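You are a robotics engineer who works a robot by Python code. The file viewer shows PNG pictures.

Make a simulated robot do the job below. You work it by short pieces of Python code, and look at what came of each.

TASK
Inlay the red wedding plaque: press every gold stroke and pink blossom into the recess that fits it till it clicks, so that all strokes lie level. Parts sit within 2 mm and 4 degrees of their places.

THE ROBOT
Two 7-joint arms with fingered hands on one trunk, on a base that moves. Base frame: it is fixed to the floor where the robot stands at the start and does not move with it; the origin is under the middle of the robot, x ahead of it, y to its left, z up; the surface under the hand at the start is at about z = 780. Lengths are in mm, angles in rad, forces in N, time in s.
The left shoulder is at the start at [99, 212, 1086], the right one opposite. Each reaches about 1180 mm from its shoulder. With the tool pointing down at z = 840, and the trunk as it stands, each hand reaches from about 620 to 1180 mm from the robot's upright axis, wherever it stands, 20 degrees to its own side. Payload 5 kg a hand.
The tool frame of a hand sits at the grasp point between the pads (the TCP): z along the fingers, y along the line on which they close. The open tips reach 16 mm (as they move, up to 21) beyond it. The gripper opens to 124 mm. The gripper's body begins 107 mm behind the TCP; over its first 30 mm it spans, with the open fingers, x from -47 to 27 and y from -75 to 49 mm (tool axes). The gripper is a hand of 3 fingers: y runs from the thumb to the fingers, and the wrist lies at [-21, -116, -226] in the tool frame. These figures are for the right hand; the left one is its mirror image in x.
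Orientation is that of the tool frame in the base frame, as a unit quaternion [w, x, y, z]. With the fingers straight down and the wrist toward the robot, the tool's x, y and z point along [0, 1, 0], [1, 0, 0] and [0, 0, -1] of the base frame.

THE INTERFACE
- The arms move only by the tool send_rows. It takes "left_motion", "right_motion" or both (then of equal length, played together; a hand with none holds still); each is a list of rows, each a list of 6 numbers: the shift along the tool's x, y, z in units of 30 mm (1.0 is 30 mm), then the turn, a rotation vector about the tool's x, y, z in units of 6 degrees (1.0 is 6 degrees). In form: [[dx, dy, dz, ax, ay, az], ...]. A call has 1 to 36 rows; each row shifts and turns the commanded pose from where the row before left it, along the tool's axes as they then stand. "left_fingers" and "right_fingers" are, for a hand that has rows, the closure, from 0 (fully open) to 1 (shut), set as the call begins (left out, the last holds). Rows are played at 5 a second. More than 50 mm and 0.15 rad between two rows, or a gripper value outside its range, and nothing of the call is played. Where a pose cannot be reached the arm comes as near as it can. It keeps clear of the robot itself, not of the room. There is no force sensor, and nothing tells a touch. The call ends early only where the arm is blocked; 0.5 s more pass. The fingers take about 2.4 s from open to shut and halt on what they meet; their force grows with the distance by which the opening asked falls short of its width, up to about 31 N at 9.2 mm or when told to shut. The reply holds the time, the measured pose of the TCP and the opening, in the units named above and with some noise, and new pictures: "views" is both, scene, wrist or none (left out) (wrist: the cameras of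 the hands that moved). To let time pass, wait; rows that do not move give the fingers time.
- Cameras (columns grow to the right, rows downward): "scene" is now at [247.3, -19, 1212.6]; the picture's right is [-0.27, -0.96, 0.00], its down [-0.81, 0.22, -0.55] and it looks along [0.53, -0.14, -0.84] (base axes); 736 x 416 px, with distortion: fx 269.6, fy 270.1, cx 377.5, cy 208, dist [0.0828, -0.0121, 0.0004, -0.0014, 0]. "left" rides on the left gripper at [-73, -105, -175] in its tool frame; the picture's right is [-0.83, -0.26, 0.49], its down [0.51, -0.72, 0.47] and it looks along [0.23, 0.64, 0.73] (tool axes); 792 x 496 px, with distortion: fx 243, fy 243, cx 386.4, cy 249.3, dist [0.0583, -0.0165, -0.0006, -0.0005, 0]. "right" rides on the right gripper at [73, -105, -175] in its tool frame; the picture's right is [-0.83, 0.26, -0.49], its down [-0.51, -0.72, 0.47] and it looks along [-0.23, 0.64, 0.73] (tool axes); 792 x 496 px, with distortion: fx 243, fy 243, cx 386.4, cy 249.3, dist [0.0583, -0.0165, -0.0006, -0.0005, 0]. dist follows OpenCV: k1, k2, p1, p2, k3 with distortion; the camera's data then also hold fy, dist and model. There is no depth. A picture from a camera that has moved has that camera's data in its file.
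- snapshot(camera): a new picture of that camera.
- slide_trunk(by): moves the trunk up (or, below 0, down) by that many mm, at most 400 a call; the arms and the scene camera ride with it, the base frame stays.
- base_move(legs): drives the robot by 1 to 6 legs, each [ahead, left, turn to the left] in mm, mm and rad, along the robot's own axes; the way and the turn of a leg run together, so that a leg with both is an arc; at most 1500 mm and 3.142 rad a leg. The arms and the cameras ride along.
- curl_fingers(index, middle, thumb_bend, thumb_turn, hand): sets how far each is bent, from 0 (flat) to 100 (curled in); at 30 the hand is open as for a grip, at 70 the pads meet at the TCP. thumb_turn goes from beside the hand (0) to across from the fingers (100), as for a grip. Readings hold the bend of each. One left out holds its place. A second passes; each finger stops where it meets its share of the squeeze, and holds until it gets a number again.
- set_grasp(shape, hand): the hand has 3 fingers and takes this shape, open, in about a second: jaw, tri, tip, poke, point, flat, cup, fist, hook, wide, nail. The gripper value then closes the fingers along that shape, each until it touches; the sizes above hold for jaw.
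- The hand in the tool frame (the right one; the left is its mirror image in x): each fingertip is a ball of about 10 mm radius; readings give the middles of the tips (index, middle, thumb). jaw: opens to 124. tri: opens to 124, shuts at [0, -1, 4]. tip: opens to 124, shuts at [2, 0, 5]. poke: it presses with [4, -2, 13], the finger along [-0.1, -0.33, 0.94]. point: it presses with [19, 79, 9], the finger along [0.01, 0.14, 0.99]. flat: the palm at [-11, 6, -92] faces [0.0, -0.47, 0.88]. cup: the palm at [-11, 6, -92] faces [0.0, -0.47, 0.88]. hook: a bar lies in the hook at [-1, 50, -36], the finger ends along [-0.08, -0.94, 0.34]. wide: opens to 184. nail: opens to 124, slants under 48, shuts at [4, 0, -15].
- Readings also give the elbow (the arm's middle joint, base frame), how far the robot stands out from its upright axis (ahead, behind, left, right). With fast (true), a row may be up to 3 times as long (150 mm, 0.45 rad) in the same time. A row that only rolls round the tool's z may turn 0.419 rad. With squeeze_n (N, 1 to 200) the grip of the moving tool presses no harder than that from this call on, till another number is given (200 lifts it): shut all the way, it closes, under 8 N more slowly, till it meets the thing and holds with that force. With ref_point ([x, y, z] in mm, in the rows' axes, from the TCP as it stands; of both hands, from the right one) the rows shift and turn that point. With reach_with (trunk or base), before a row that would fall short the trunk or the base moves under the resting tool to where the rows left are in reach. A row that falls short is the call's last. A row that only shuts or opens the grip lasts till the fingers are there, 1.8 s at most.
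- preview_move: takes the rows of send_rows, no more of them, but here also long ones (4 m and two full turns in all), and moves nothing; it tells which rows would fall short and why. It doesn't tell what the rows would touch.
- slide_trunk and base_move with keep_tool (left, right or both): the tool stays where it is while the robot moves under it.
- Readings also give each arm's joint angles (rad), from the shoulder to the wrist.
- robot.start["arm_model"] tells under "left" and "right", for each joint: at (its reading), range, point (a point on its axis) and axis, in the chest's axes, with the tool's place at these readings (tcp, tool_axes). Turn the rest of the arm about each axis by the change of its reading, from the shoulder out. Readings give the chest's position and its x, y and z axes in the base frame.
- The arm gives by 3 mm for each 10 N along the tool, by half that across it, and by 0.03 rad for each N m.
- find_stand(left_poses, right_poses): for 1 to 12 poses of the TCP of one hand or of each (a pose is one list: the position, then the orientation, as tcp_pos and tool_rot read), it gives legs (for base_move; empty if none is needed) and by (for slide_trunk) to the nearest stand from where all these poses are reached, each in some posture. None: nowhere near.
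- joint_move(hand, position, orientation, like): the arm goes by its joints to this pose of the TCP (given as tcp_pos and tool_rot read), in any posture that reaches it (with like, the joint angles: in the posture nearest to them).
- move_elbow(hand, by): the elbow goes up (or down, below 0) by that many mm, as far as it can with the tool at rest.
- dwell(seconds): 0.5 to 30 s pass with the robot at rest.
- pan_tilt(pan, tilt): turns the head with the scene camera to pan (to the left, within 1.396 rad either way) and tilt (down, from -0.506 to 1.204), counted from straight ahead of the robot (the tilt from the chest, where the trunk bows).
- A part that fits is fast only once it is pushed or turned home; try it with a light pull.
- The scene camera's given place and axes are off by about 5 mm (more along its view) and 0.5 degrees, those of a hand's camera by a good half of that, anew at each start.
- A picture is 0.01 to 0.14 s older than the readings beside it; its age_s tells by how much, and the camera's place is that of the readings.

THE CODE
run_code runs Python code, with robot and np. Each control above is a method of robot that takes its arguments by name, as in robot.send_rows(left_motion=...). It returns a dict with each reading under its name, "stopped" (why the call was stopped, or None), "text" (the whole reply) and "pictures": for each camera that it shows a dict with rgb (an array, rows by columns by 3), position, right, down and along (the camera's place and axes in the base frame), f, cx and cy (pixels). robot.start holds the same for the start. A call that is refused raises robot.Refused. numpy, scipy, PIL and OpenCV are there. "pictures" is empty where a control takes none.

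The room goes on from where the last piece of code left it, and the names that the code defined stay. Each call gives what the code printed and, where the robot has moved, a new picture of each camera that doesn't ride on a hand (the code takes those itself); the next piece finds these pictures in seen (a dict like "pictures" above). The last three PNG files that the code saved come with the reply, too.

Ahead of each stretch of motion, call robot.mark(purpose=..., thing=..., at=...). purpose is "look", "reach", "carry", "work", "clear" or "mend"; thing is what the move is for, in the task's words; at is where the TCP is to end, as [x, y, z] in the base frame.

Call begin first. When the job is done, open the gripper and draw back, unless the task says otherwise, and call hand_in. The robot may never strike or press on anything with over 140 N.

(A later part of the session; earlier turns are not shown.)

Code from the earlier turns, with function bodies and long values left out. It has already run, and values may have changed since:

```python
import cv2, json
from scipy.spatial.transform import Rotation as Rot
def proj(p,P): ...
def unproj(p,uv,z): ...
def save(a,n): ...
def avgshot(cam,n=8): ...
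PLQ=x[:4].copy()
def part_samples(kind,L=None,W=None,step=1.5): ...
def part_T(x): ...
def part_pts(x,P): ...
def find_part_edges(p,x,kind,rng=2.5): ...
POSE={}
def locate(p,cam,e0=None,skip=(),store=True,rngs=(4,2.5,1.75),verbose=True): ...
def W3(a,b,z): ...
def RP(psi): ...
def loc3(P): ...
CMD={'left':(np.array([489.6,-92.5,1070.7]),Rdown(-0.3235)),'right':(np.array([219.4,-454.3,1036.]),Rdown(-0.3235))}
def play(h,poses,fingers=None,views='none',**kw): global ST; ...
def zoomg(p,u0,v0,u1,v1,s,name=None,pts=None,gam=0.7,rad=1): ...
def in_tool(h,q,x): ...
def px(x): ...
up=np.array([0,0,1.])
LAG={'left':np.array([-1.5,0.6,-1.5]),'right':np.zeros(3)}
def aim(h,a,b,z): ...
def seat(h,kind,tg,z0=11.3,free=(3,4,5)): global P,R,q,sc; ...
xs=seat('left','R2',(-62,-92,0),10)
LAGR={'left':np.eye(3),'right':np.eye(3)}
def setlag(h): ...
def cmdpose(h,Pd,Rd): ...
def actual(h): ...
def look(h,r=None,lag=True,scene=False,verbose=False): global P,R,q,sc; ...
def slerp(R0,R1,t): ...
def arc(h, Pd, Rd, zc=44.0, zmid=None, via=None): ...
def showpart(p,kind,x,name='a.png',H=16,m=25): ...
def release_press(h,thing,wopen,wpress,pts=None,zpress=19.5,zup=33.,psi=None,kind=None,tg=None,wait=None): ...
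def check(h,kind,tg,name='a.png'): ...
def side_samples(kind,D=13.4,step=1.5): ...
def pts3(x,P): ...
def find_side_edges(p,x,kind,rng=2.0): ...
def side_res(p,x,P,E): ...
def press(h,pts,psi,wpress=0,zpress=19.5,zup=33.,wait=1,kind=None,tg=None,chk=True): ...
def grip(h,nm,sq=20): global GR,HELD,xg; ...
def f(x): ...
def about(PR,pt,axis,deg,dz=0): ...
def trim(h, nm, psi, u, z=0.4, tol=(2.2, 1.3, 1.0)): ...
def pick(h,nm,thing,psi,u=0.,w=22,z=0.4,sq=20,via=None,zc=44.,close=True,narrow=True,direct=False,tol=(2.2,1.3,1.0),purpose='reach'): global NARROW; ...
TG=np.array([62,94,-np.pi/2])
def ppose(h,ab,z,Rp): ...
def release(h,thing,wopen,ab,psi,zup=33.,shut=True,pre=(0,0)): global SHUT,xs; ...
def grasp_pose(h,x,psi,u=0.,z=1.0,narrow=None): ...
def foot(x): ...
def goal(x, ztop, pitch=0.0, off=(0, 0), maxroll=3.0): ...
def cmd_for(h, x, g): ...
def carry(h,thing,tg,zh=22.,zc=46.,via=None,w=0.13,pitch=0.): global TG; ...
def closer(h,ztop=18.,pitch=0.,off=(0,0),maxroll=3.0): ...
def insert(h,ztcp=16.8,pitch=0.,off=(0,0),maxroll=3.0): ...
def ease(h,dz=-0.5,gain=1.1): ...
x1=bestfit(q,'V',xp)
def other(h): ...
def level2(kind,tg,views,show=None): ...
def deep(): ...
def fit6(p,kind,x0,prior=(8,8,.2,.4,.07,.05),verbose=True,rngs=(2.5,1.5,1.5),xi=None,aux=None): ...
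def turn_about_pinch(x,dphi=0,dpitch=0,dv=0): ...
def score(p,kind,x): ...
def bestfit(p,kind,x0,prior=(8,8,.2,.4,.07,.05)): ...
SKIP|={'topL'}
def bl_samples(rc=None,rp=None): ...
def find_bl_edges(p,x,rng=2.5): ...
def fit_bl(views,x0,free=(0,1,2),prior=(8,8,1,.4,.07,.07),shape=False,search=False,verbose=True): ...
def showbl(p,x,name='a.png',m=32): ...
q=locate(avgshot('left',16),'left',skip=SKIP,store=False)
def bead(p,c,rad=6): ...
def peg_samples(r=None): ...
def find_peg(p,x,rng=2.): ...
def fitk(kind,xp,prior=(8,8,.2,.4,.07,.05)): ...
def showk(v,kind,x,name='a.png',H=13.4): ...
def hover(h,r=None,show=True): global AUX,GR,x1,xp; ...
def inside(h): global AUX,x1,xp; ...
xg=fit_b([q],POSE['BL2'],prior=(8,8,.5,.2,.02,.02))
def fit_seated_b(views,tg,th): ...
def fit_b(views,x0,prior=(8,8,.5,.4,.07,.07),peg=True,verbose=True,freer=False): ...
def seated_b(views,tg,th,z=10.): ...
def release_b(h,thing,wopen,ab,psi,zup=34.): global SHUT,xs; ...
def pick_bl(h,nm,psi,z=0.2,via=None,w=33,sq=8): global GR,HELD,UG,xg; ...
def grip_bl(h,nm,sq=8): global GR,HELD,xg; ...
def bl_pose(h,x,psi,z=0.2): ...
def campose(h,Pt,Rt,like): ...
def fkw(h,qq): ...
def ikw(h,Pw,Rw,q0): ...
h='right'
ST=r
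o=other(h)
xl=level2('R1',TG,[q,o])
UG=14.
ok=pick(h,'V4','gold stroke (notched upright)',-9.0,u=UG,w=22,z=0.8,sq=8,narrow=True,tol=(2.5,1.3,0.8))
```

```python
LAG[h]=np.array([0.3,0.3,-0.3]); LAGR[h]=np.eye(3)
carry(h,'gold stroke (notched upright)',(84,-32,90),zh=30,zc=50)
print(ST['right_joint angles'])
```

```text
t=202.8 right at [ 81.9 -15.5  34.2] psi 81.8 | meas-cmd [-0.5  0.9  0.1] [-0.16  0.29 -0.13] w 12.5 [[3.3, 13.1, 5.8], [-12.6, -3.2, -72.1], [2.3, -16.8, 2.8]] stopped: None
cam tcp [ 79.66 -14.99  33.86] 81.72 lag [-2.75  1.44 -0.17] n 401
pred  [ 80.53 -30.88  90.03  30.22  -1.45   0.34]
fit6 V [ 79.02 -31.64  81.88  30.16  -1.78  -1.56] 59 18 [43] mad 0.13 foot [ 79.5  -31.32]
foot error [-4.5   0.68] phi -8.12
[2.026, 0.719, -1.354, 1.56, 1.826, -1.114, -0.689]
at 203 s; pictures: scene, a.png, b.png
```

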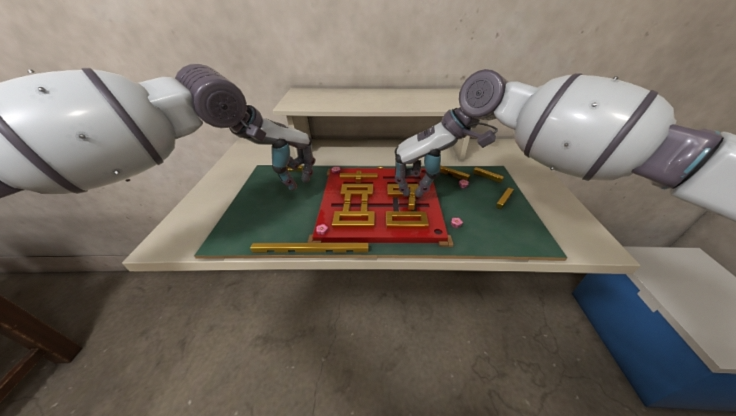

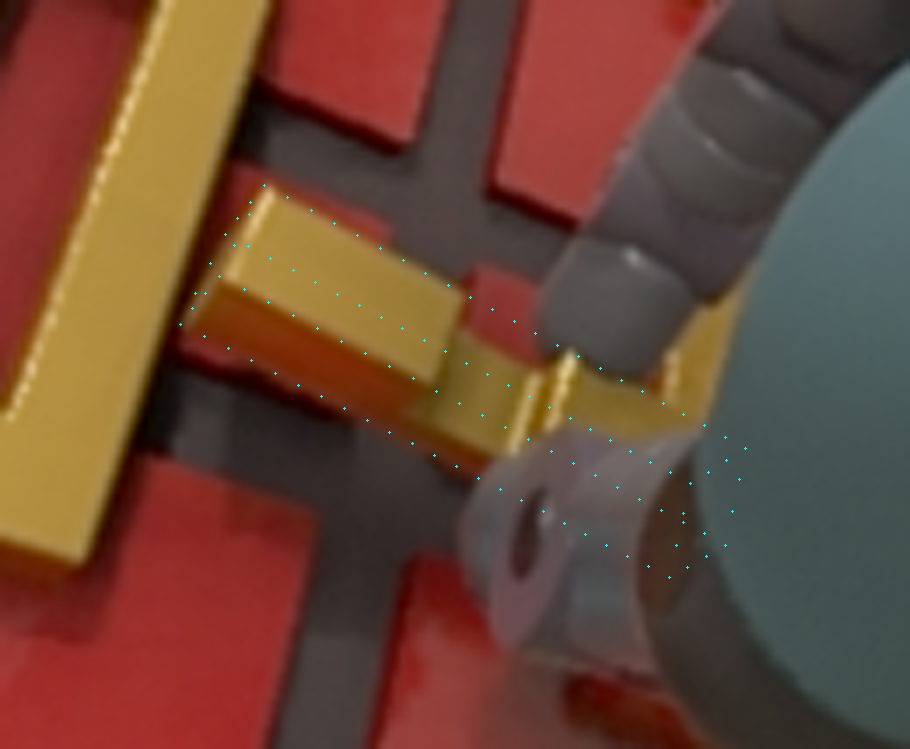

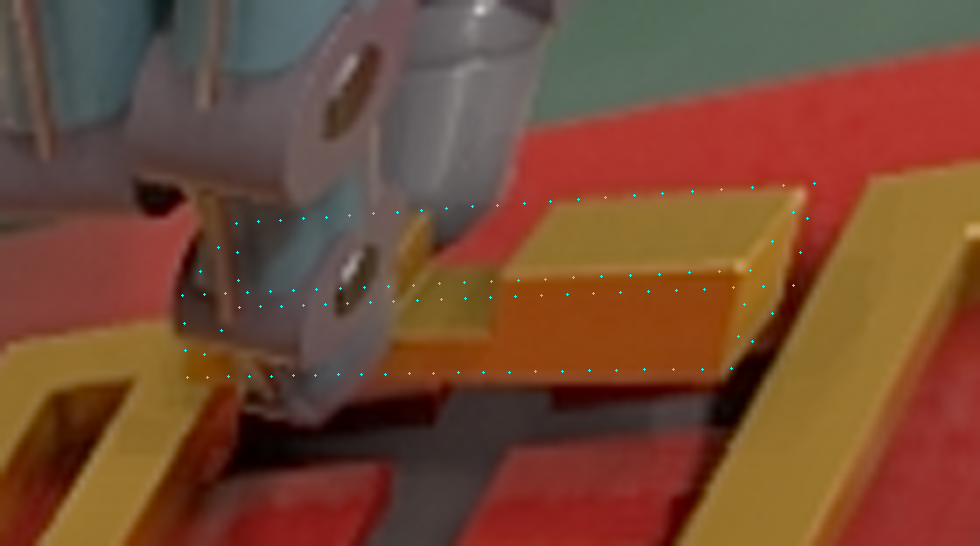

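```python
q=locate(avgshot(h,8),h,skip=SKIP,verbose=False,store=False); o=other(h)
def showedges(v,kind,x,name,rng=2.5,m=14):
    E=find_part_edges(v,x,kind,rng); Pt,_=part_samples(kind); d=proj(v,part_pts(x,Pt)); lo=np.maximum(d.min(0)-m,0).astype(int); hi=np.minimum(d.max(0)+m,[792,496]).astype(int); s=int(max(2,min(12,1100/max(hi-lo))))
    z=zoomg(v,lo[0],lo[1],hi[0],hi[1],s,None,d)
    for u,w_ in E[1]: cv2.circle(z,(int(round((u-lo[0]+.5)*s-.5)),int(round((w_-lo[1]+.5)*s-.5))),2,(255,255,255),-1)
    save(z,name)
showedges(q,'V',x1,'a.png'); showedges(o,'V',x1,'b.png')
```

```text
at 203 s; pictures: a.png, b.png
```

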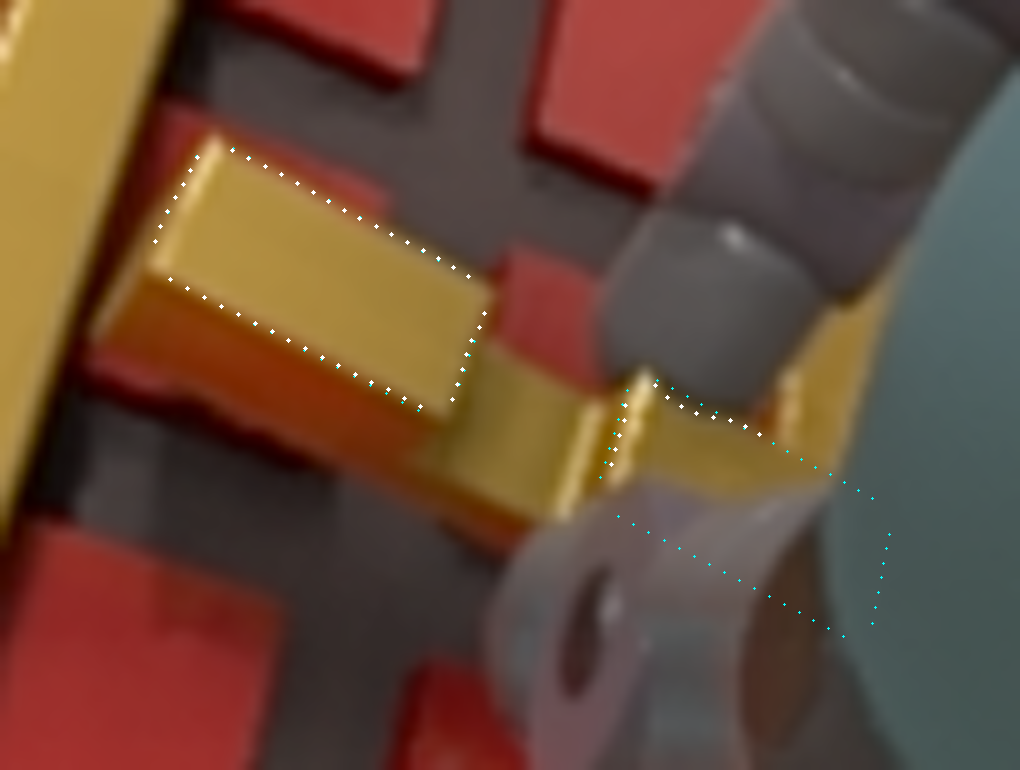

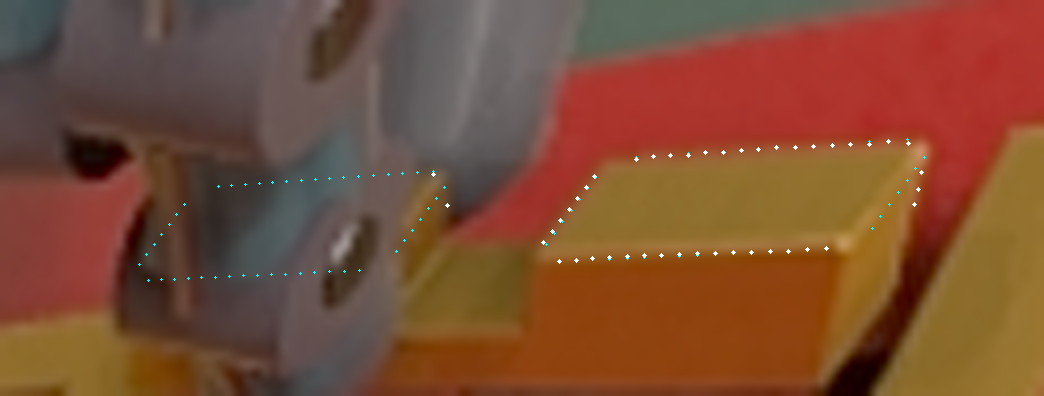

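```python
def closer(h,ztop=18.,pitch=0.,off=(0,0),maxroll=3.0):
    A=cmd_for(h,x1,goal(x1,ztop,pitch,off,maxroll)); P0,R0=CMD[h]; dz=A[0][2]-P0[2]
    ang=np.linalg.norm(Rot.from_matrix(R0.T@A[1]).as_rotvec())
    poses=[(A[0]-0.75*dz*up,A[1]),(A[0]-0.15*dz*up,A[1]),A] if dz<-6 else [A]
    if ang>0.08: poses=[((P0+poses[0][0])/2,slerp(R0,A[1],.5))]+poses
    r=play(h,poses); hover(h,r)
closer(h,27.,pitch=-1.0)
```

```text
t=203.6 right at [ 84.4 -16.5  30.5] psi 89.4 | meas-cmd [-0.2  0.6 -0.2] [-0.3   0.25  0.37] w 10.5 [[3.3, 13.1, 5.8], [-12.6, -3.2, -72.1], [1.2, -16.3, 3.1]] stopped: None
cam tcp [ 81.71 -15.42  30.12] 89.51 lag [-2.9   1.66 -0.58] n 395
pred  [ 83.33 -32.02  89.68  26.53  -1.72  -1.19]
fit6 V [ 83.66 -31.48  91.4   26.33  -3.25  -2.52] 60 2 [52] mad 0.12 foot [ 84.44 -30.84]
foot error [0.44 1.16] phi 1.4
at 204 s; pictures: scene, a.png, b.png
```

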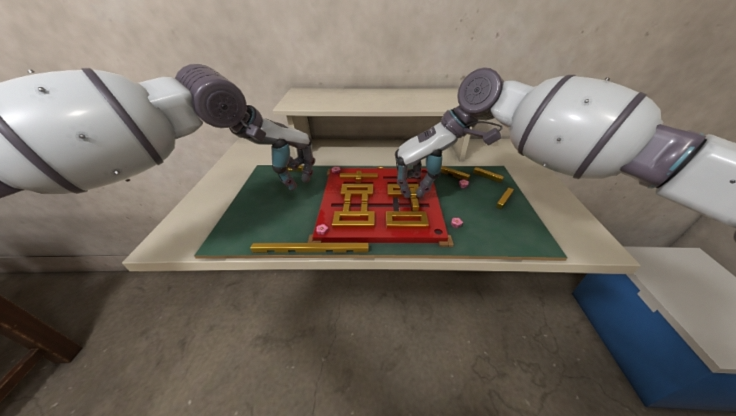

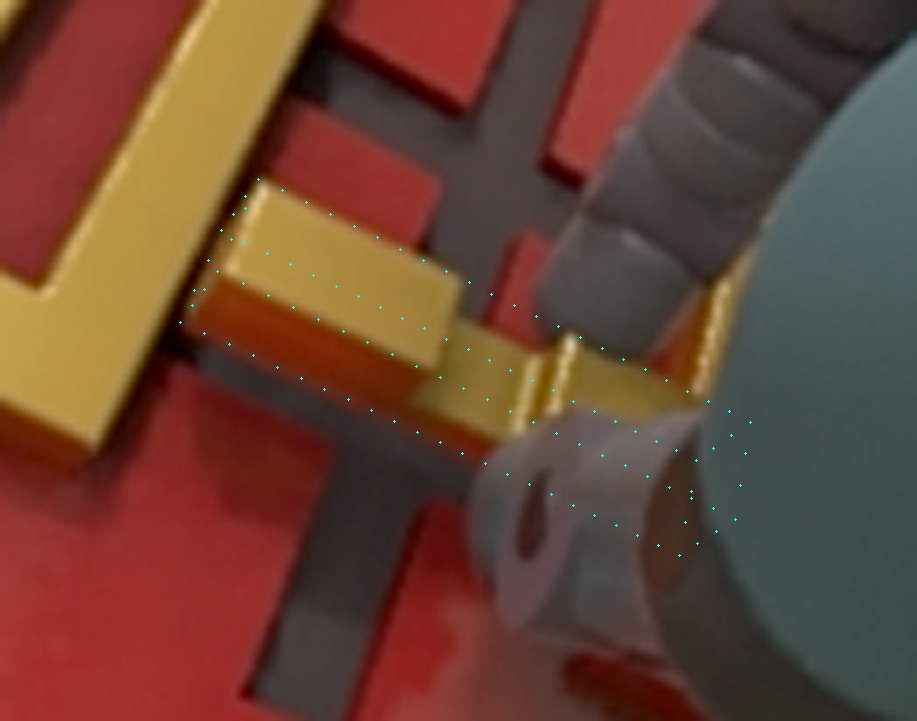

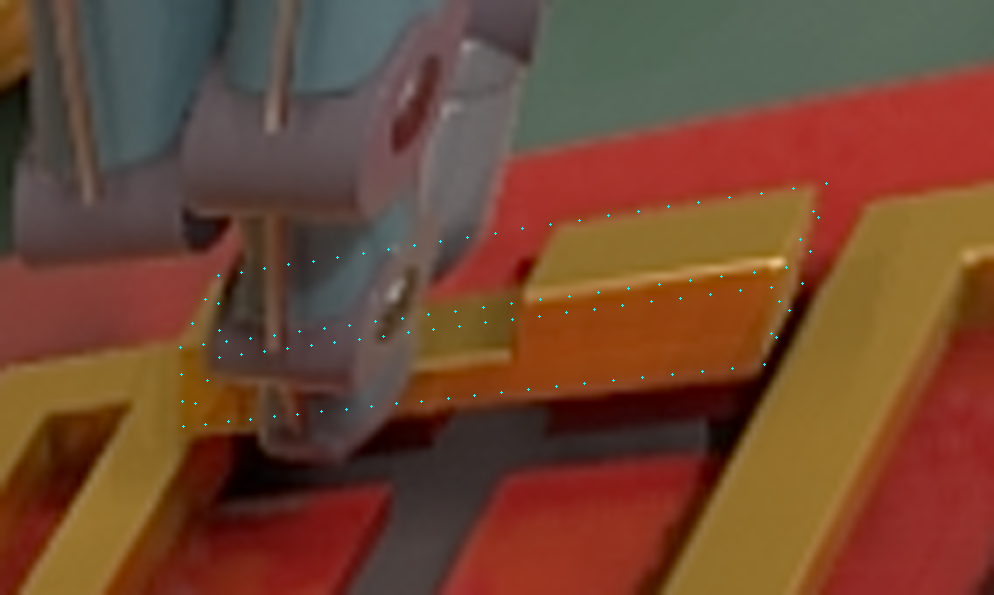

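```python
closer(h,18.8,pitch=-1.5)
```

```text
t=204.6 right at [ 85.2 -17.4  22.2] psi 88.3 | meas-cmd [ 0.6  0.5 -0.7] [0.07 0.15 0.08] w 10.4 [[3.3, 13.1, 5.8], [-12.6, -3.2, -72.1], [-0.6, -16.7, 3.0]] stopped: None
cam tcp [ 82.5  -16.57  22.34] 88.41 lag [-2.13  1.29 -0.55] n 374
pred  [ 84.15 -32.73  90.35  18.85  -3.26  -1.47]
fit6 V [ 84.24 -32.68  90.7   18.87  -3.39  -1.73] 64 0 [47] mad 0.09 foot [ 85.07 -32.25]
foot error [ 1.07 -0.25] phi 0.7
at 205 s; pictures: scene, a.png, b.png
```

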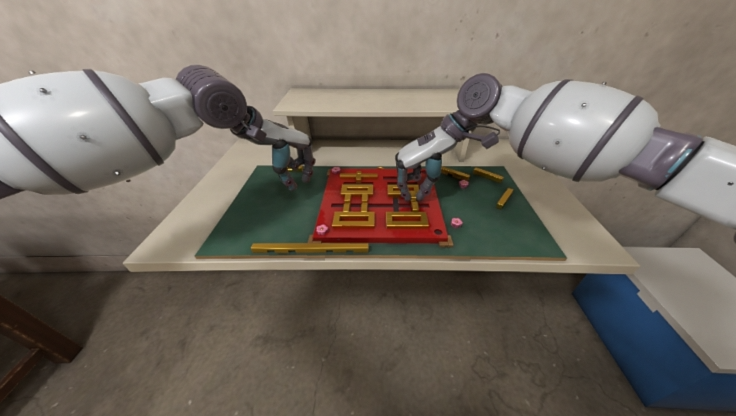

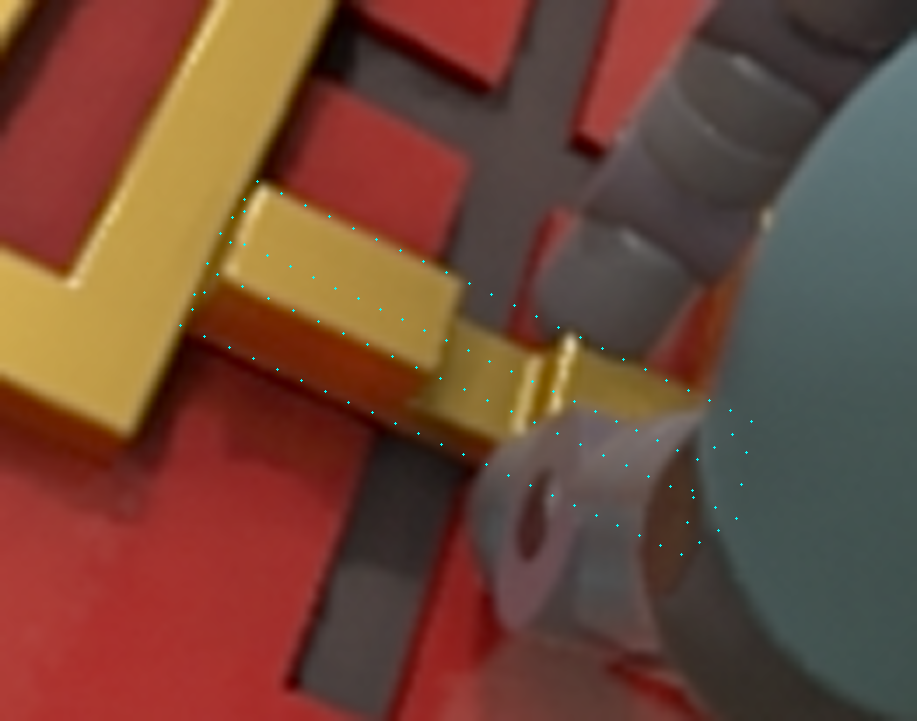

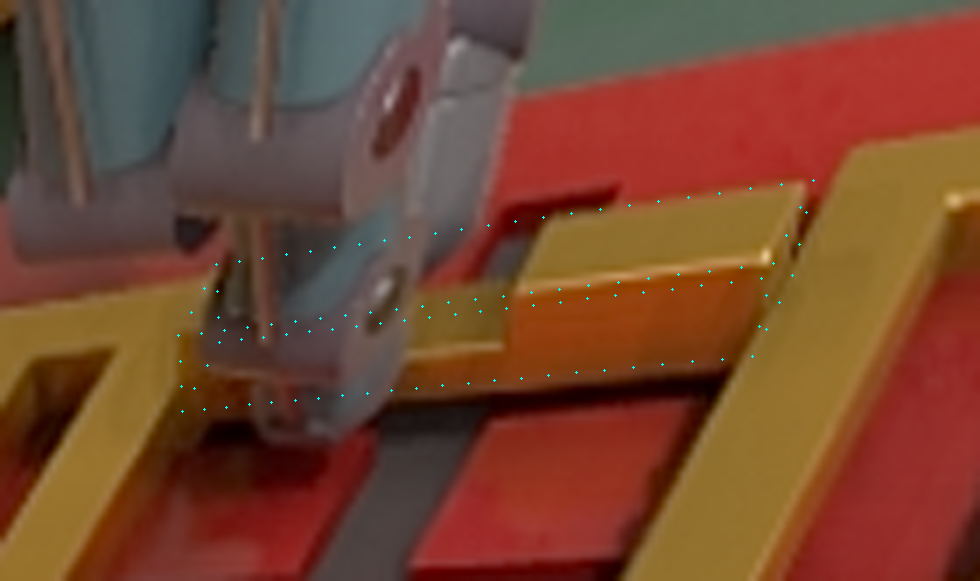

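```python
insert(h,ztcp=16.5,pitch=-1.5,off=(0.3,0)); print(deep())
```

```text
t=205.5 right at [ 84.2 -17.9  16. ] psi 87.6 | meas-cmd [ 0.1 -0.4 -1.1] [-0.02 -0.12  0.09] w 10.4 [[3.3, 13.1, 5.8], [-12.6, -3.2, -72.1], [-0.6, -16.7, 3.0]] stopped: None
cam tcp [ 82.44 -16.77  17.04] 87.63 lag [-1.73  0.74 -0.01] n 371
pred  [ 83.94 -32.91  89.92  13.56  -2.92  -1.7 ]
fit6 V [ 83.87 -32.69  90.03  13.6   -2.85  -0.76] 64 0 [47] mad 0.09 foot [ 84.57 -32.5 ]
True
at 206 s; pictures: scene, a.png, b.png
```

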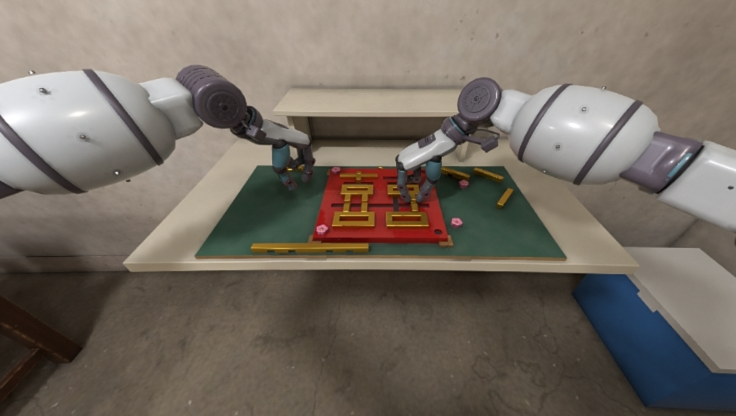

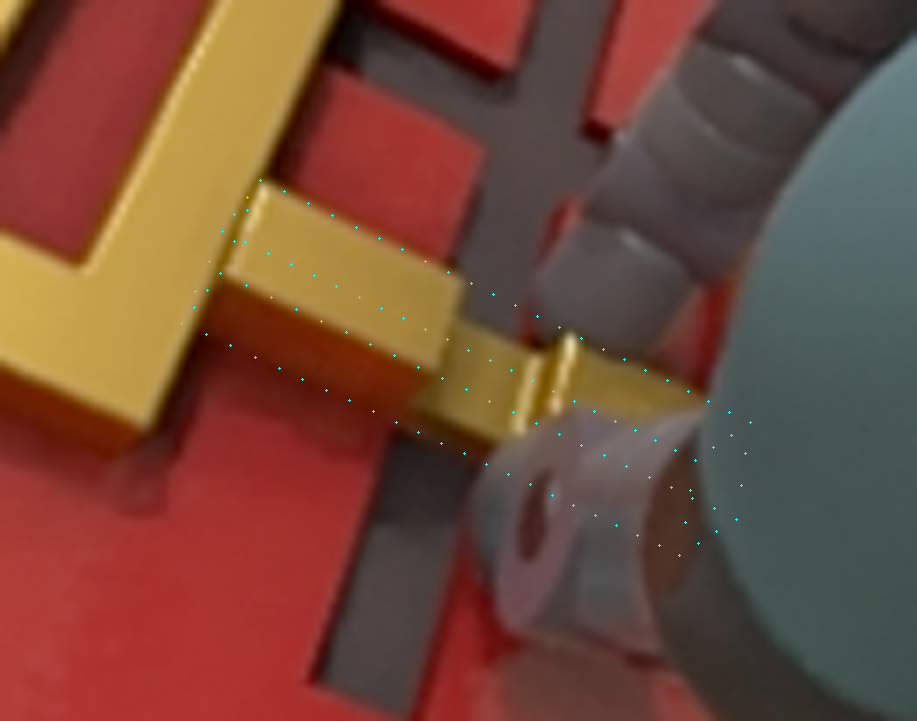

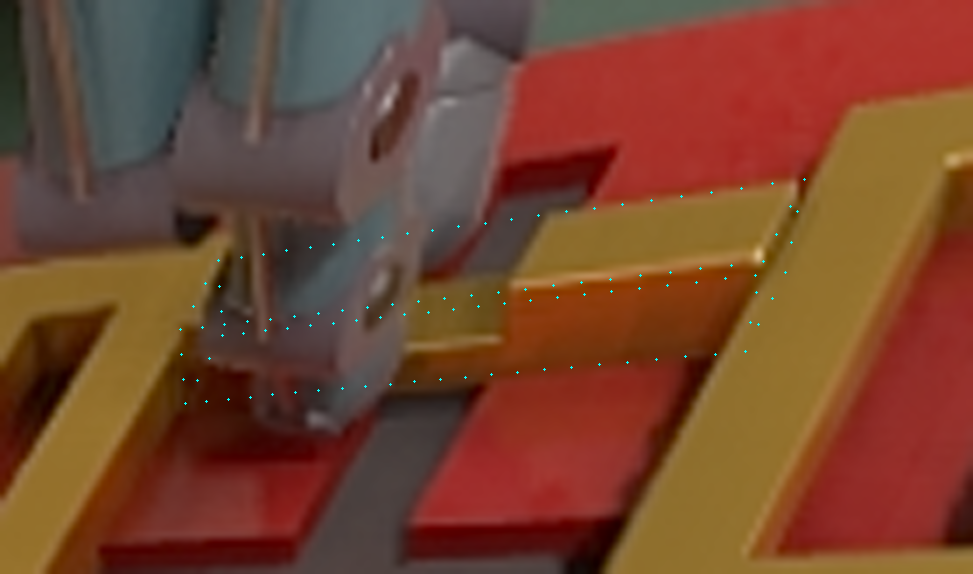

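```python
setlag(h)
ok=release(h,'gold stroke (notched upright)',19,(84,-17),88)
o=other(h); xl=level2('V',TG,[q,o]); print(ok)
if xl[3]<12.3 and np.hypot(*(xl[:2]-TG[:2]))<1.0:
    press(h,[(84,-17)],88,wpress=0,wait=2,zpress=17.5)
    o=other(h); xl=level2('V',TG,[q,o]); showpart(o,'V',xl,'b.png',H=9.6)
```

```text
t=207.8 right at [ 86.4 -13.7  33.1] psi 88.1 | meas-cmd [0.6 1.  0.1] [-0.39 -0.06 -0.13] w 21.6 [[2.0, 18.7, 4.3], [-12.9, -4.9, -59.1], [-0.3, -21.3, 3.4]] stopped: None
cam tcp [ 84.75 -12.85  32.68] 88.1 lag [-1.09  1.89 -0.33] n 378
V [ 84.   -32.    90.    11.49   0.    -0.71] [72] mad 0.11 bias [-0.17 -0.02]
V [ 84.01 -32.32  90.46  11.6    0.     0.  ] [72] mad 0.09 bias [-0.19 -0.15]
V [ 83.63 -32.06  90.27  10.77   0.    -0.02] [72, 55] mad 0.2 bias [-0.02 -0.2 ]
   ends [10.76 10.78]
True
t=209.5 right at [ 84.1 -16.7  23.8] psi 88.3 | meas-cmd [-1.1 -0.8  5.9] [-0.28  0.05 -0.34] w 0.0 [[3.6, 4.8, 4.9], [-13.4, -5.0, -60.0], [0.7, -11.0, 3.8]] stopped: None
cam tcp [ 82.8  -15.32  22.5 ] 88.09 lag [-2.4   0.57  4.67] n 395
V [ 84.   -32.    90.     9.65   0.     1.13] [46] mad 0.08 bias [-0.18 -0.06]
V [ 83.75 -32.21  90.04   9.7    0.     0.  ] [46] mad 0.07 bias [-0.16 -0.3 ]
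V [ 83.72 -32.16  89.97   9.58   0.     0.11] [46, 60] mad 0.22 bias [ 0.01 -0.41]
   ends [9.64 9.51]
at 210 s; pictures: scene, a.png, b.png
```

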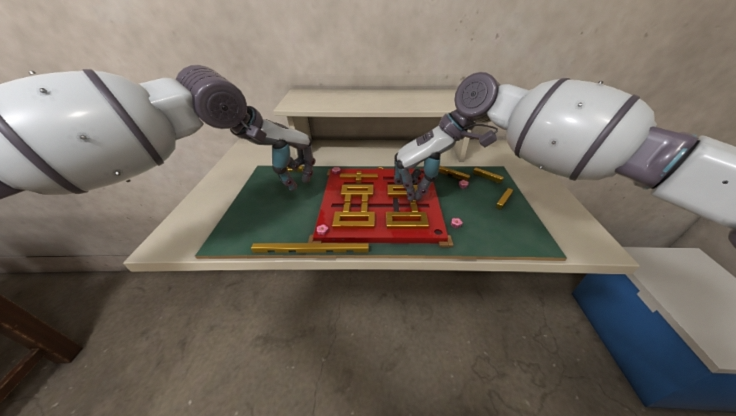

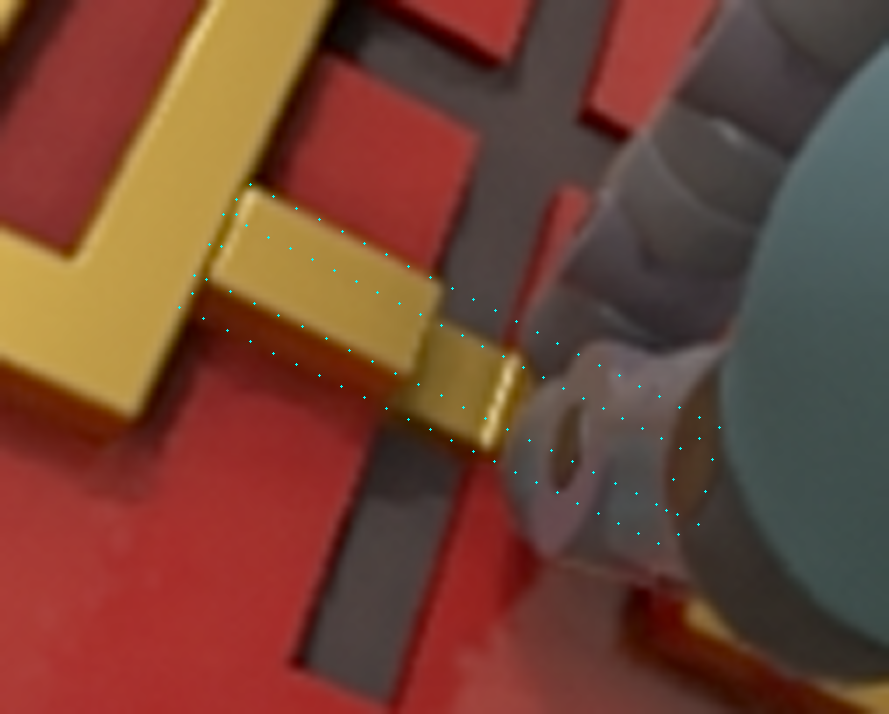

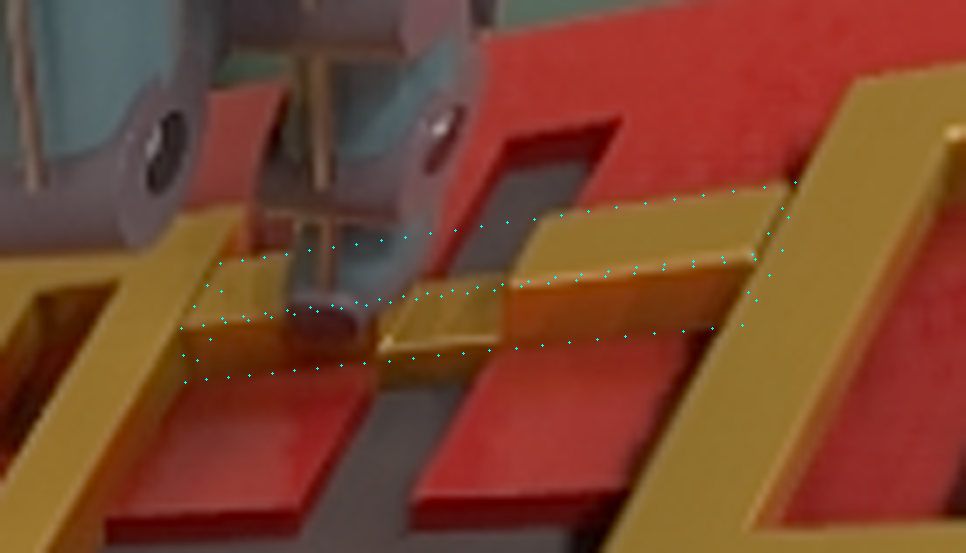

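```python
SKIP.add('vRr'); LAG[h]=np.array([0.7,-0.1,-0.1]); LAGR[h]=np.eye(3)
def bl_pose(h,x,psi,z=0.4): return W3(x[0],x[1],z)-RP(psi)@np.array([0. if h=='left' else 1.0,-1.8,0]),RP(psi)
POSE['BL4'][:2]=[181.2,-87.7]
ok=pick_bl(h,'BL4',-1.,z=0.6)
```

```text
t=214.4 right at [182.2 -84.9   1.4] psi -1.0 | meas-cmd [0.7 1.  0.7] [0.28 0.2  0.04] w 30.5 [[1.1, 26.1, 4.4], [-12.8, -4.1, -55.3], [-0.6, -28.0, 3.6]] stopped: None
cam tcp [182.12 -85.37   0.59] -0.99 lag [ 0.59  0.45 -0.11] n 460
blossom [181.2  -87.58  51.94  -3.4    0.     0.01] edges [16] peg [10] 9.0 bead [True] mad 0.08 foot [181.2  -87.58]
grasp error [0.1 0.4 0. ]
t=216.3 right at [182.4 -84.8   1.4] psi -1.0 | meas-cmd [0.9 1.  0.7] [0.21 0.29 0.04] w 19.0 [[2.1, 19.5, 5.1], [-11.5, -4.3, -68.0], [0.1, -18.0, 2.9]] stopped: None
cam tcp [182.29 -85.34   0.66] -0.99 lag [ 0.76  0.48 -0.04] n 459
blossom [181.25 -84.1   45.86  -3.4    0.35   0.7 ] edges [6] peg [8] 9.0 bead [True] mad 0.25 foot [181.07 -84.16]
in tool [1.05 1.23 4.06]
at 216 s; pictures: scene, b.png, a.png
```

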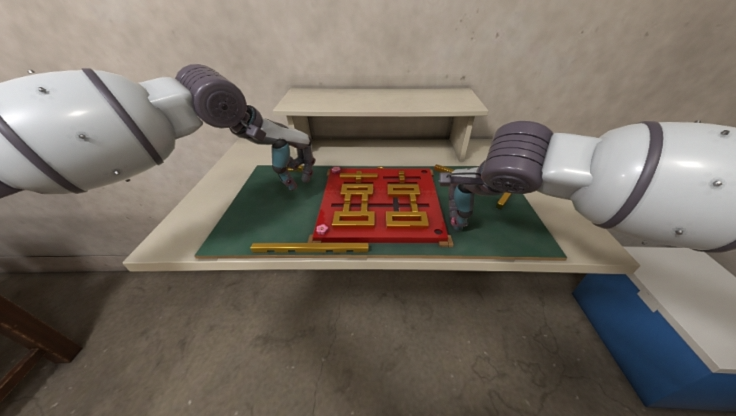

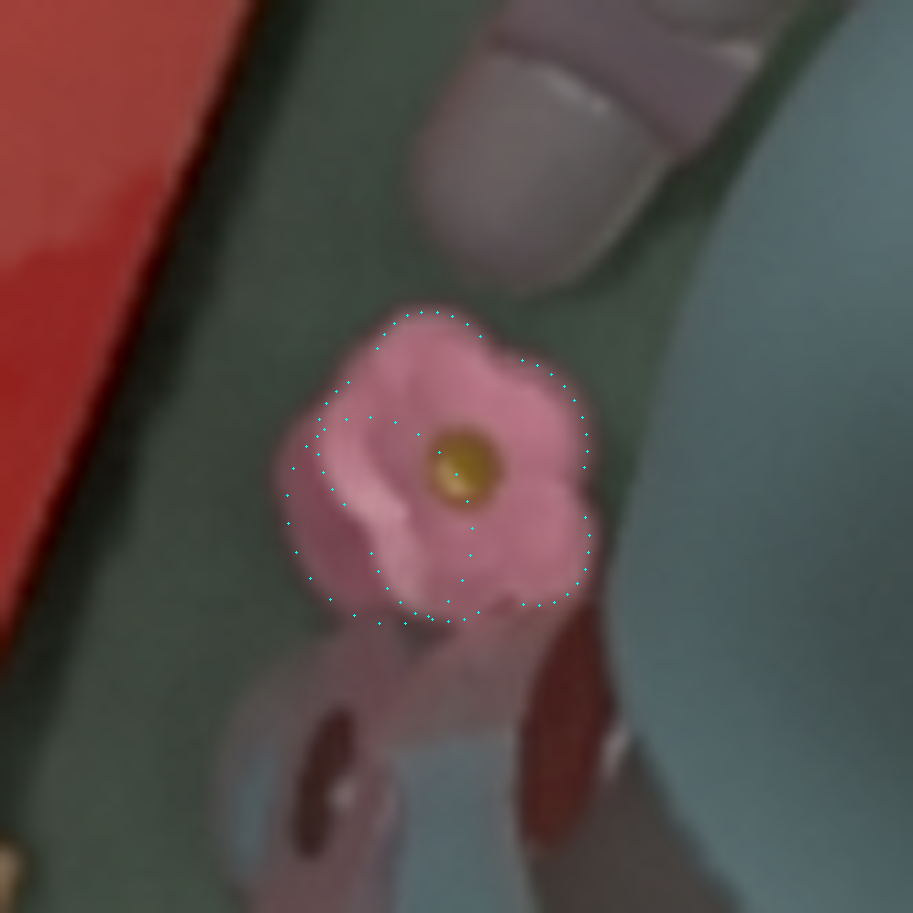

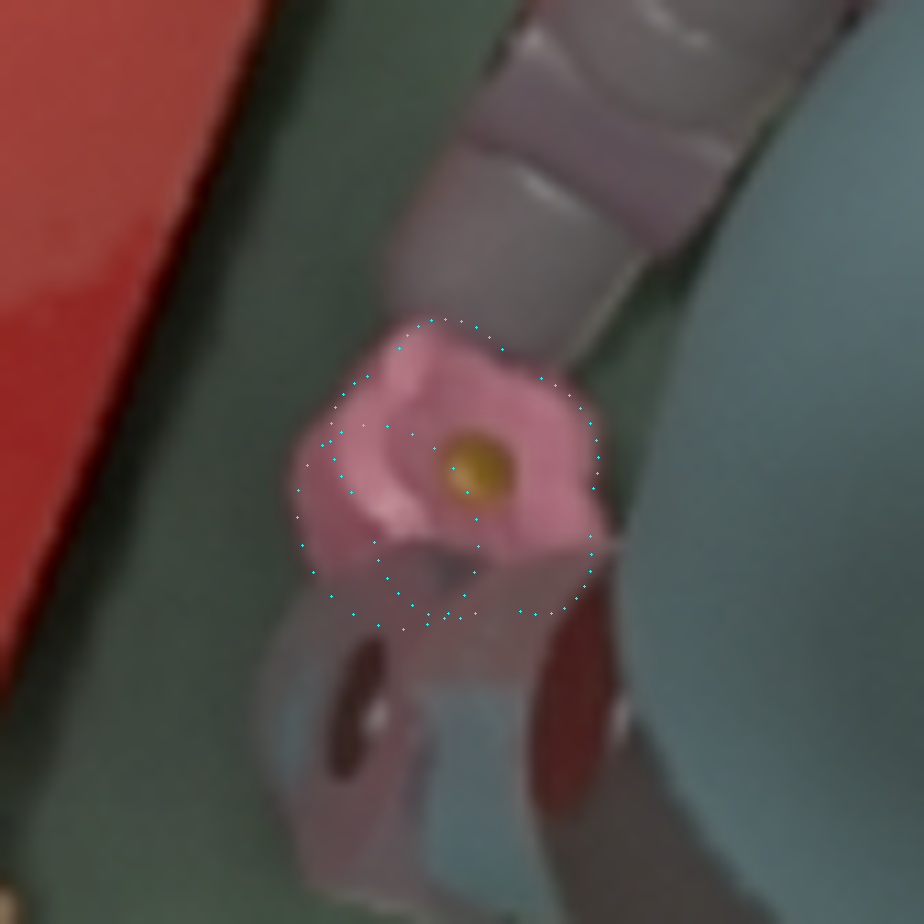

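```python
xg[2]=np.radians(53); xg[:2]=loc3(unproj(q,bead(q,proj(q,part_T(xg)[0])[0])[0][None],PLQ[2]-3.1)[0])[:2]; xg[4:]=0; print(px(xg))
GR=in_tool(h,q,xg)
carry(h,'pink blossom',(131,-126,54),zh=21,zc=44)
```

```text
[181.51 -83.95  53.    -3.4    0.     0.  ]
t=217.9 right at [ 133.6 -128.4   25.3] psi -0.1 | meas-cmd [ 2.5 -0.5  0.2] [-0.03 -0.16  0.12] w 17.7 [[2.1, 19.5, 5.1], [-11.8, -3.5, -70.6], [-0.2, -18.7, 3.3]] stopped: None
cam tcp [ 133.1  -129.01   25.8 ] -0.18 lag [ 2.05 -1.16  0.7 ] n 488
pred  [ 132.32 -127.62   53.81   21.74   -0.17   -0.38]
blossom [ 131.91 -127.9    50.18   21.75   -0.64    0.43] edges [15] peg [0] 9.0 bead [True] mad 0.15 foot [ 131.97 -128.08]
foot error [ 0.97 -2.08] phi -3.82
at 218 s; pictures: scene, a.png
```

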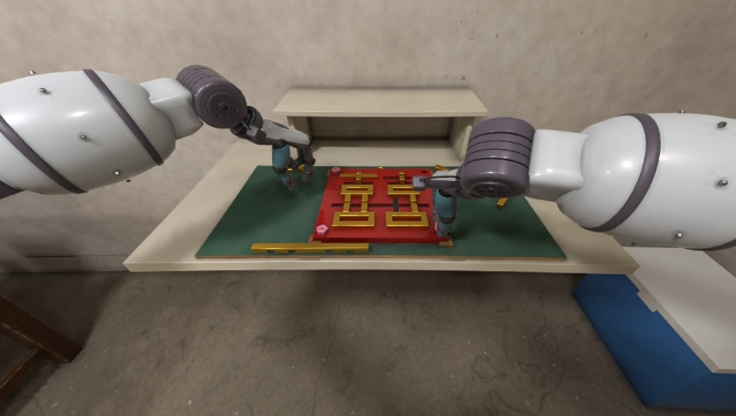

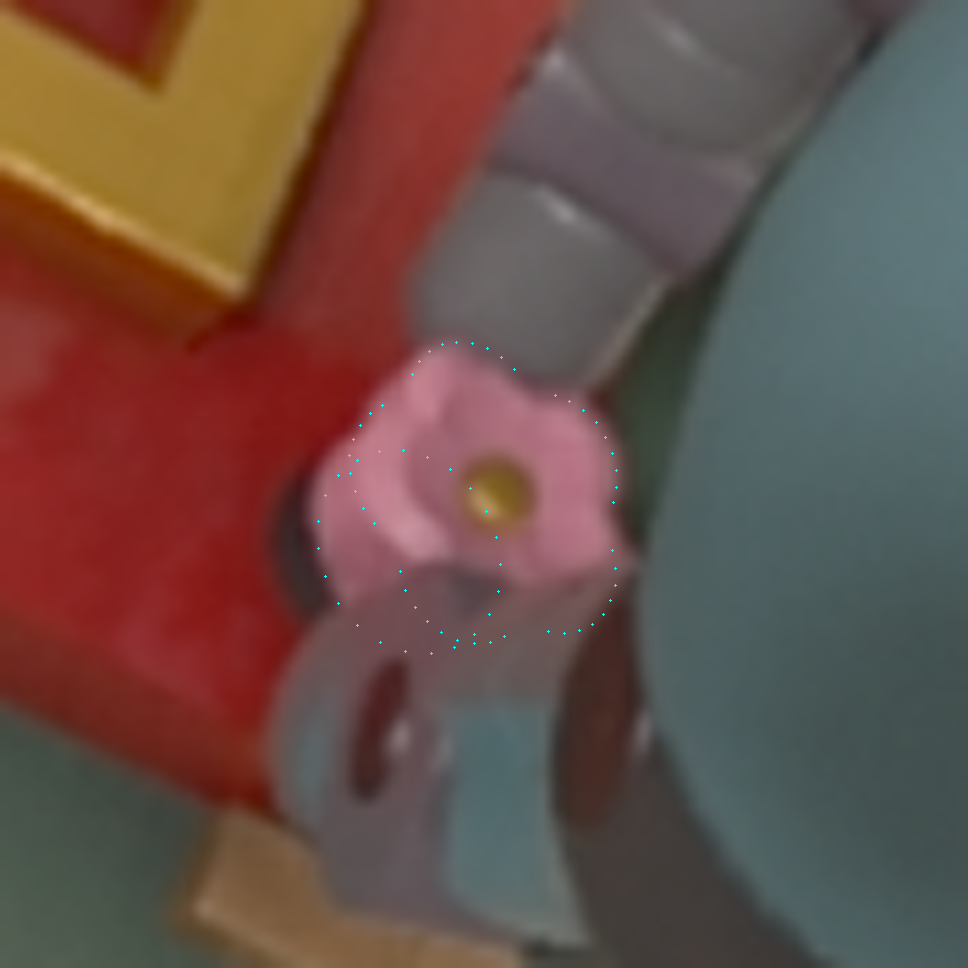

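```python
TG[2]=x1[2]
closer(h,17.8,pitch=0.,maxroll=1.0)
e=foot(x1)-TG[:2]
if np.all(abs(e)<1.5): TG[2]=x1[2]; insert(h,ztcp=16.6,pitch=0.,maxroll=1.0)
```

```text
t=218.6 right at [ 129.9 -125.5   22.3] psi 0.0 | meas-cmd [-0.1  0.4  1.1] [ 0.05  0.08 -0.03] w 17.7 [[2.1, 19.5, 5.1], [-11.8, -3.5, -70.6], [-0.2, -18.7, 3.3]] stopped: None
cam tcp [ 130.87 -126.02   22.15] -0.11 lag [ 0.88 -0.13  0.99] n 470
pred  [ 129.68 -124.88   50.25   18.1    -0.39    0.16]
blossom [ 129.56 -125.29   51.62   19.02   -1.07    1.68] edges [18, 17] peg [0, 0] 9.0 bead [True, False] mad 0.14 foot [ 129.51 -125.77]
foot error [-1.49  0.23] phi 1.44
t=219.4 right at [ 131.6 -126.7   17.1] psi -0.2 | meas-cmd [ 0.4 -0.2  1.5] [0.27 0.09 0.23] w 17.7 [[2.1, 19.5, 5.1], [-11.8, -3.5, -70.6], [-0.2, -18.7, 3.3]] stopped: None
cam tcp [ 131.55 -126.57   17.01] -0.12 lag [ 0.36 -0.06  1.4 ] n 429
pred  [ 130.3  -125.78   51.59   13.88   -1.11    0.14]
blossom [ 130.25 -125.96   53.62   13.97   -1.64    0.81] edges [20, 19] peg [0, 6] 9.0 bead [True, False] mad 0.15 foot [ 130.45 -126.36]
at 219 s; pictures: scene, a.png, b.png
```

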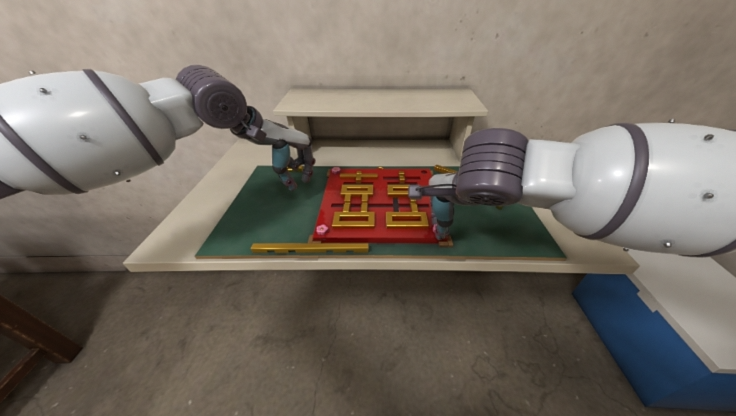

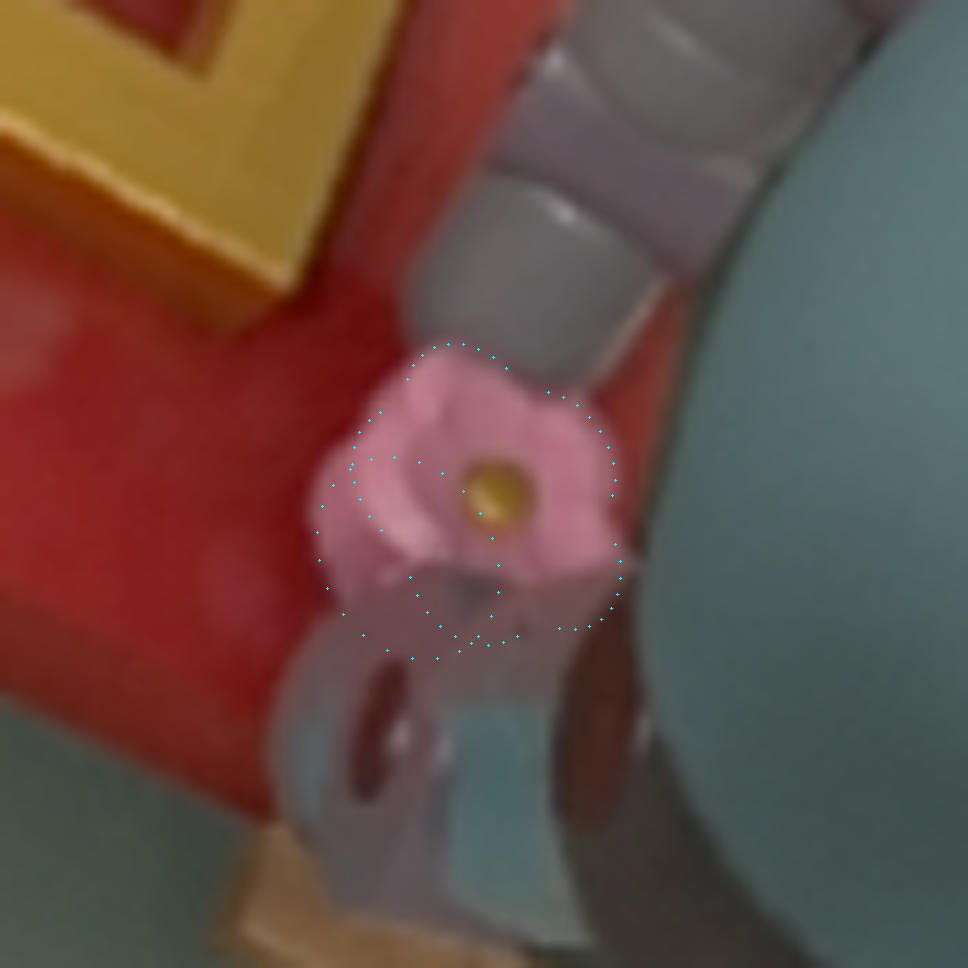

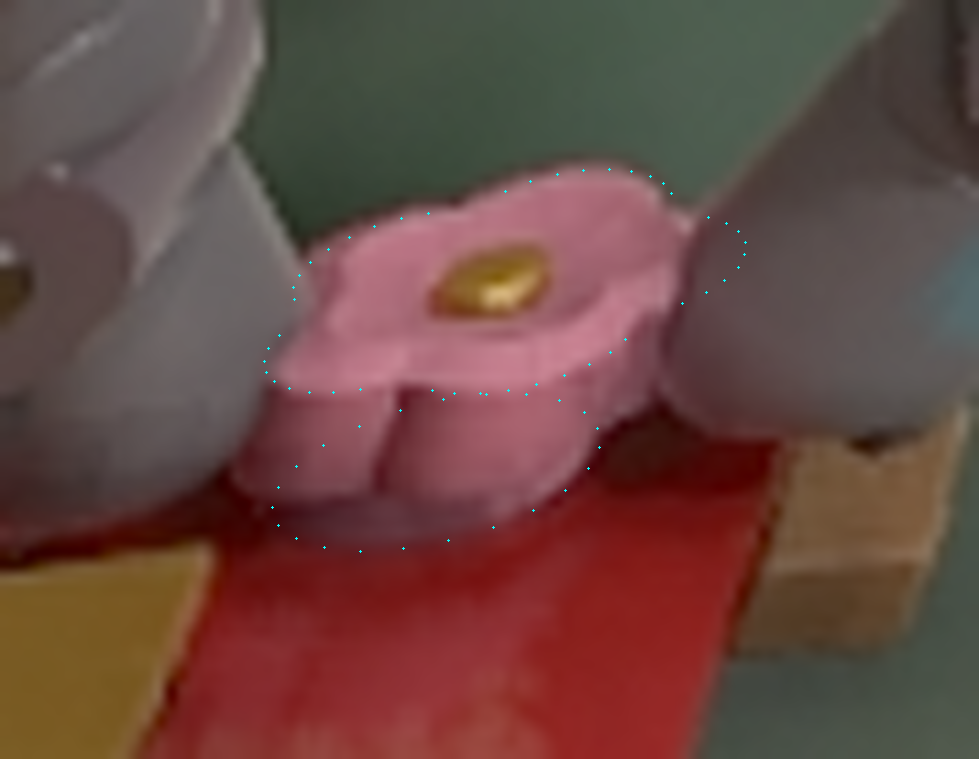

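```python
LAG[h]=np.array([0.7,-0.1,0.8])
release_b(h,'pink blossom',27,(131,-126),0.)
o=other(h); xf=fit_b([q,o],xs,prior=(8,8,.5,8,.05,.05),peg=False)
if np.hypot(*(xf[:2]-TG[:2]))<1.2 and xf[3]<12.5:
    press(h,[(131,-126)],0.,wpress=0,wait=3,zpress=17.0,zup=34,chk=False)
    look(h,None,lag=False); o=other(h); xs2=seated_b([q,o],TG,xs[2],9.); fit_b([q,o],xs2,prior=(8,8,.5,8,.05,.05),peg=False); showbl(o,xs2,'b.png',m=34)
```

```text
t=221.7 right at [ 134.8 -127.6   33. ] psi -0.1 | meas-cmd [ 1.5 -1.7 -0.2] [ 0.03 -0.03  0.24] w 24.8 [[0.4, 24.6, 6.1], [-12.9, -4.3, -60.3], [0.1, -24.8, 4.3]] stopped: None
cam tcp [ 134.99 -127.09   33.39] -0.09 lag [ 1.69 -1.19  0.19] n 510
blossom [ 130.98 -125.99   56.43    9.42   -0.08    1.11] edges [36] peg [0] 9.0 bead [True] mad 0.12 foot [ 130.85 -126.23]
blossom [ 130.94 -125.97   56.46    9.44   -0.57    1.89] edges [36] peg [0] 9.0 bead [True] mad 0.13 foot [ 130.8  -126.44]
blossom [ 130.69 -126.42   56.69   10.32   -0.22    0.93] edges [36, 27] peg [0, 0] 9.0 bead [True, False] mad 0.1 foot [ 130.61 -126.64]
t=223.6 right at [ 133.3 -123.9   23.7] psi 0.2 | meas-cmd [1.  0.9 6.9] [-0.31  0.22  0.01] w 0.2 [[4.1, 5.6, 4.9], [-13.2, -5.1, -61.4], [0.2, -9.7, 3.6]] stopped: None
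cam tcp [ 132.72 -123.89   23.71] 0.2 lag [0.41 0.92 6.9 ] n 487
blossom [ 130.82 -126.     57.23    8.94    0.05    0.01] edges [9, 8] peg [0, 0] 9.0 bead [False, False] mad 0.15 foot [ 130.81 -125.99]
blossom [ 130.21 -125.86   56.69    9.41    0.14    0.08] edges [9, 7] peg [0, 0] 9.0 bead [False, False] mad 0.06 foot [ 130.17 -125.86]
at 224 s; pictures: scene, a.png, b.png
```

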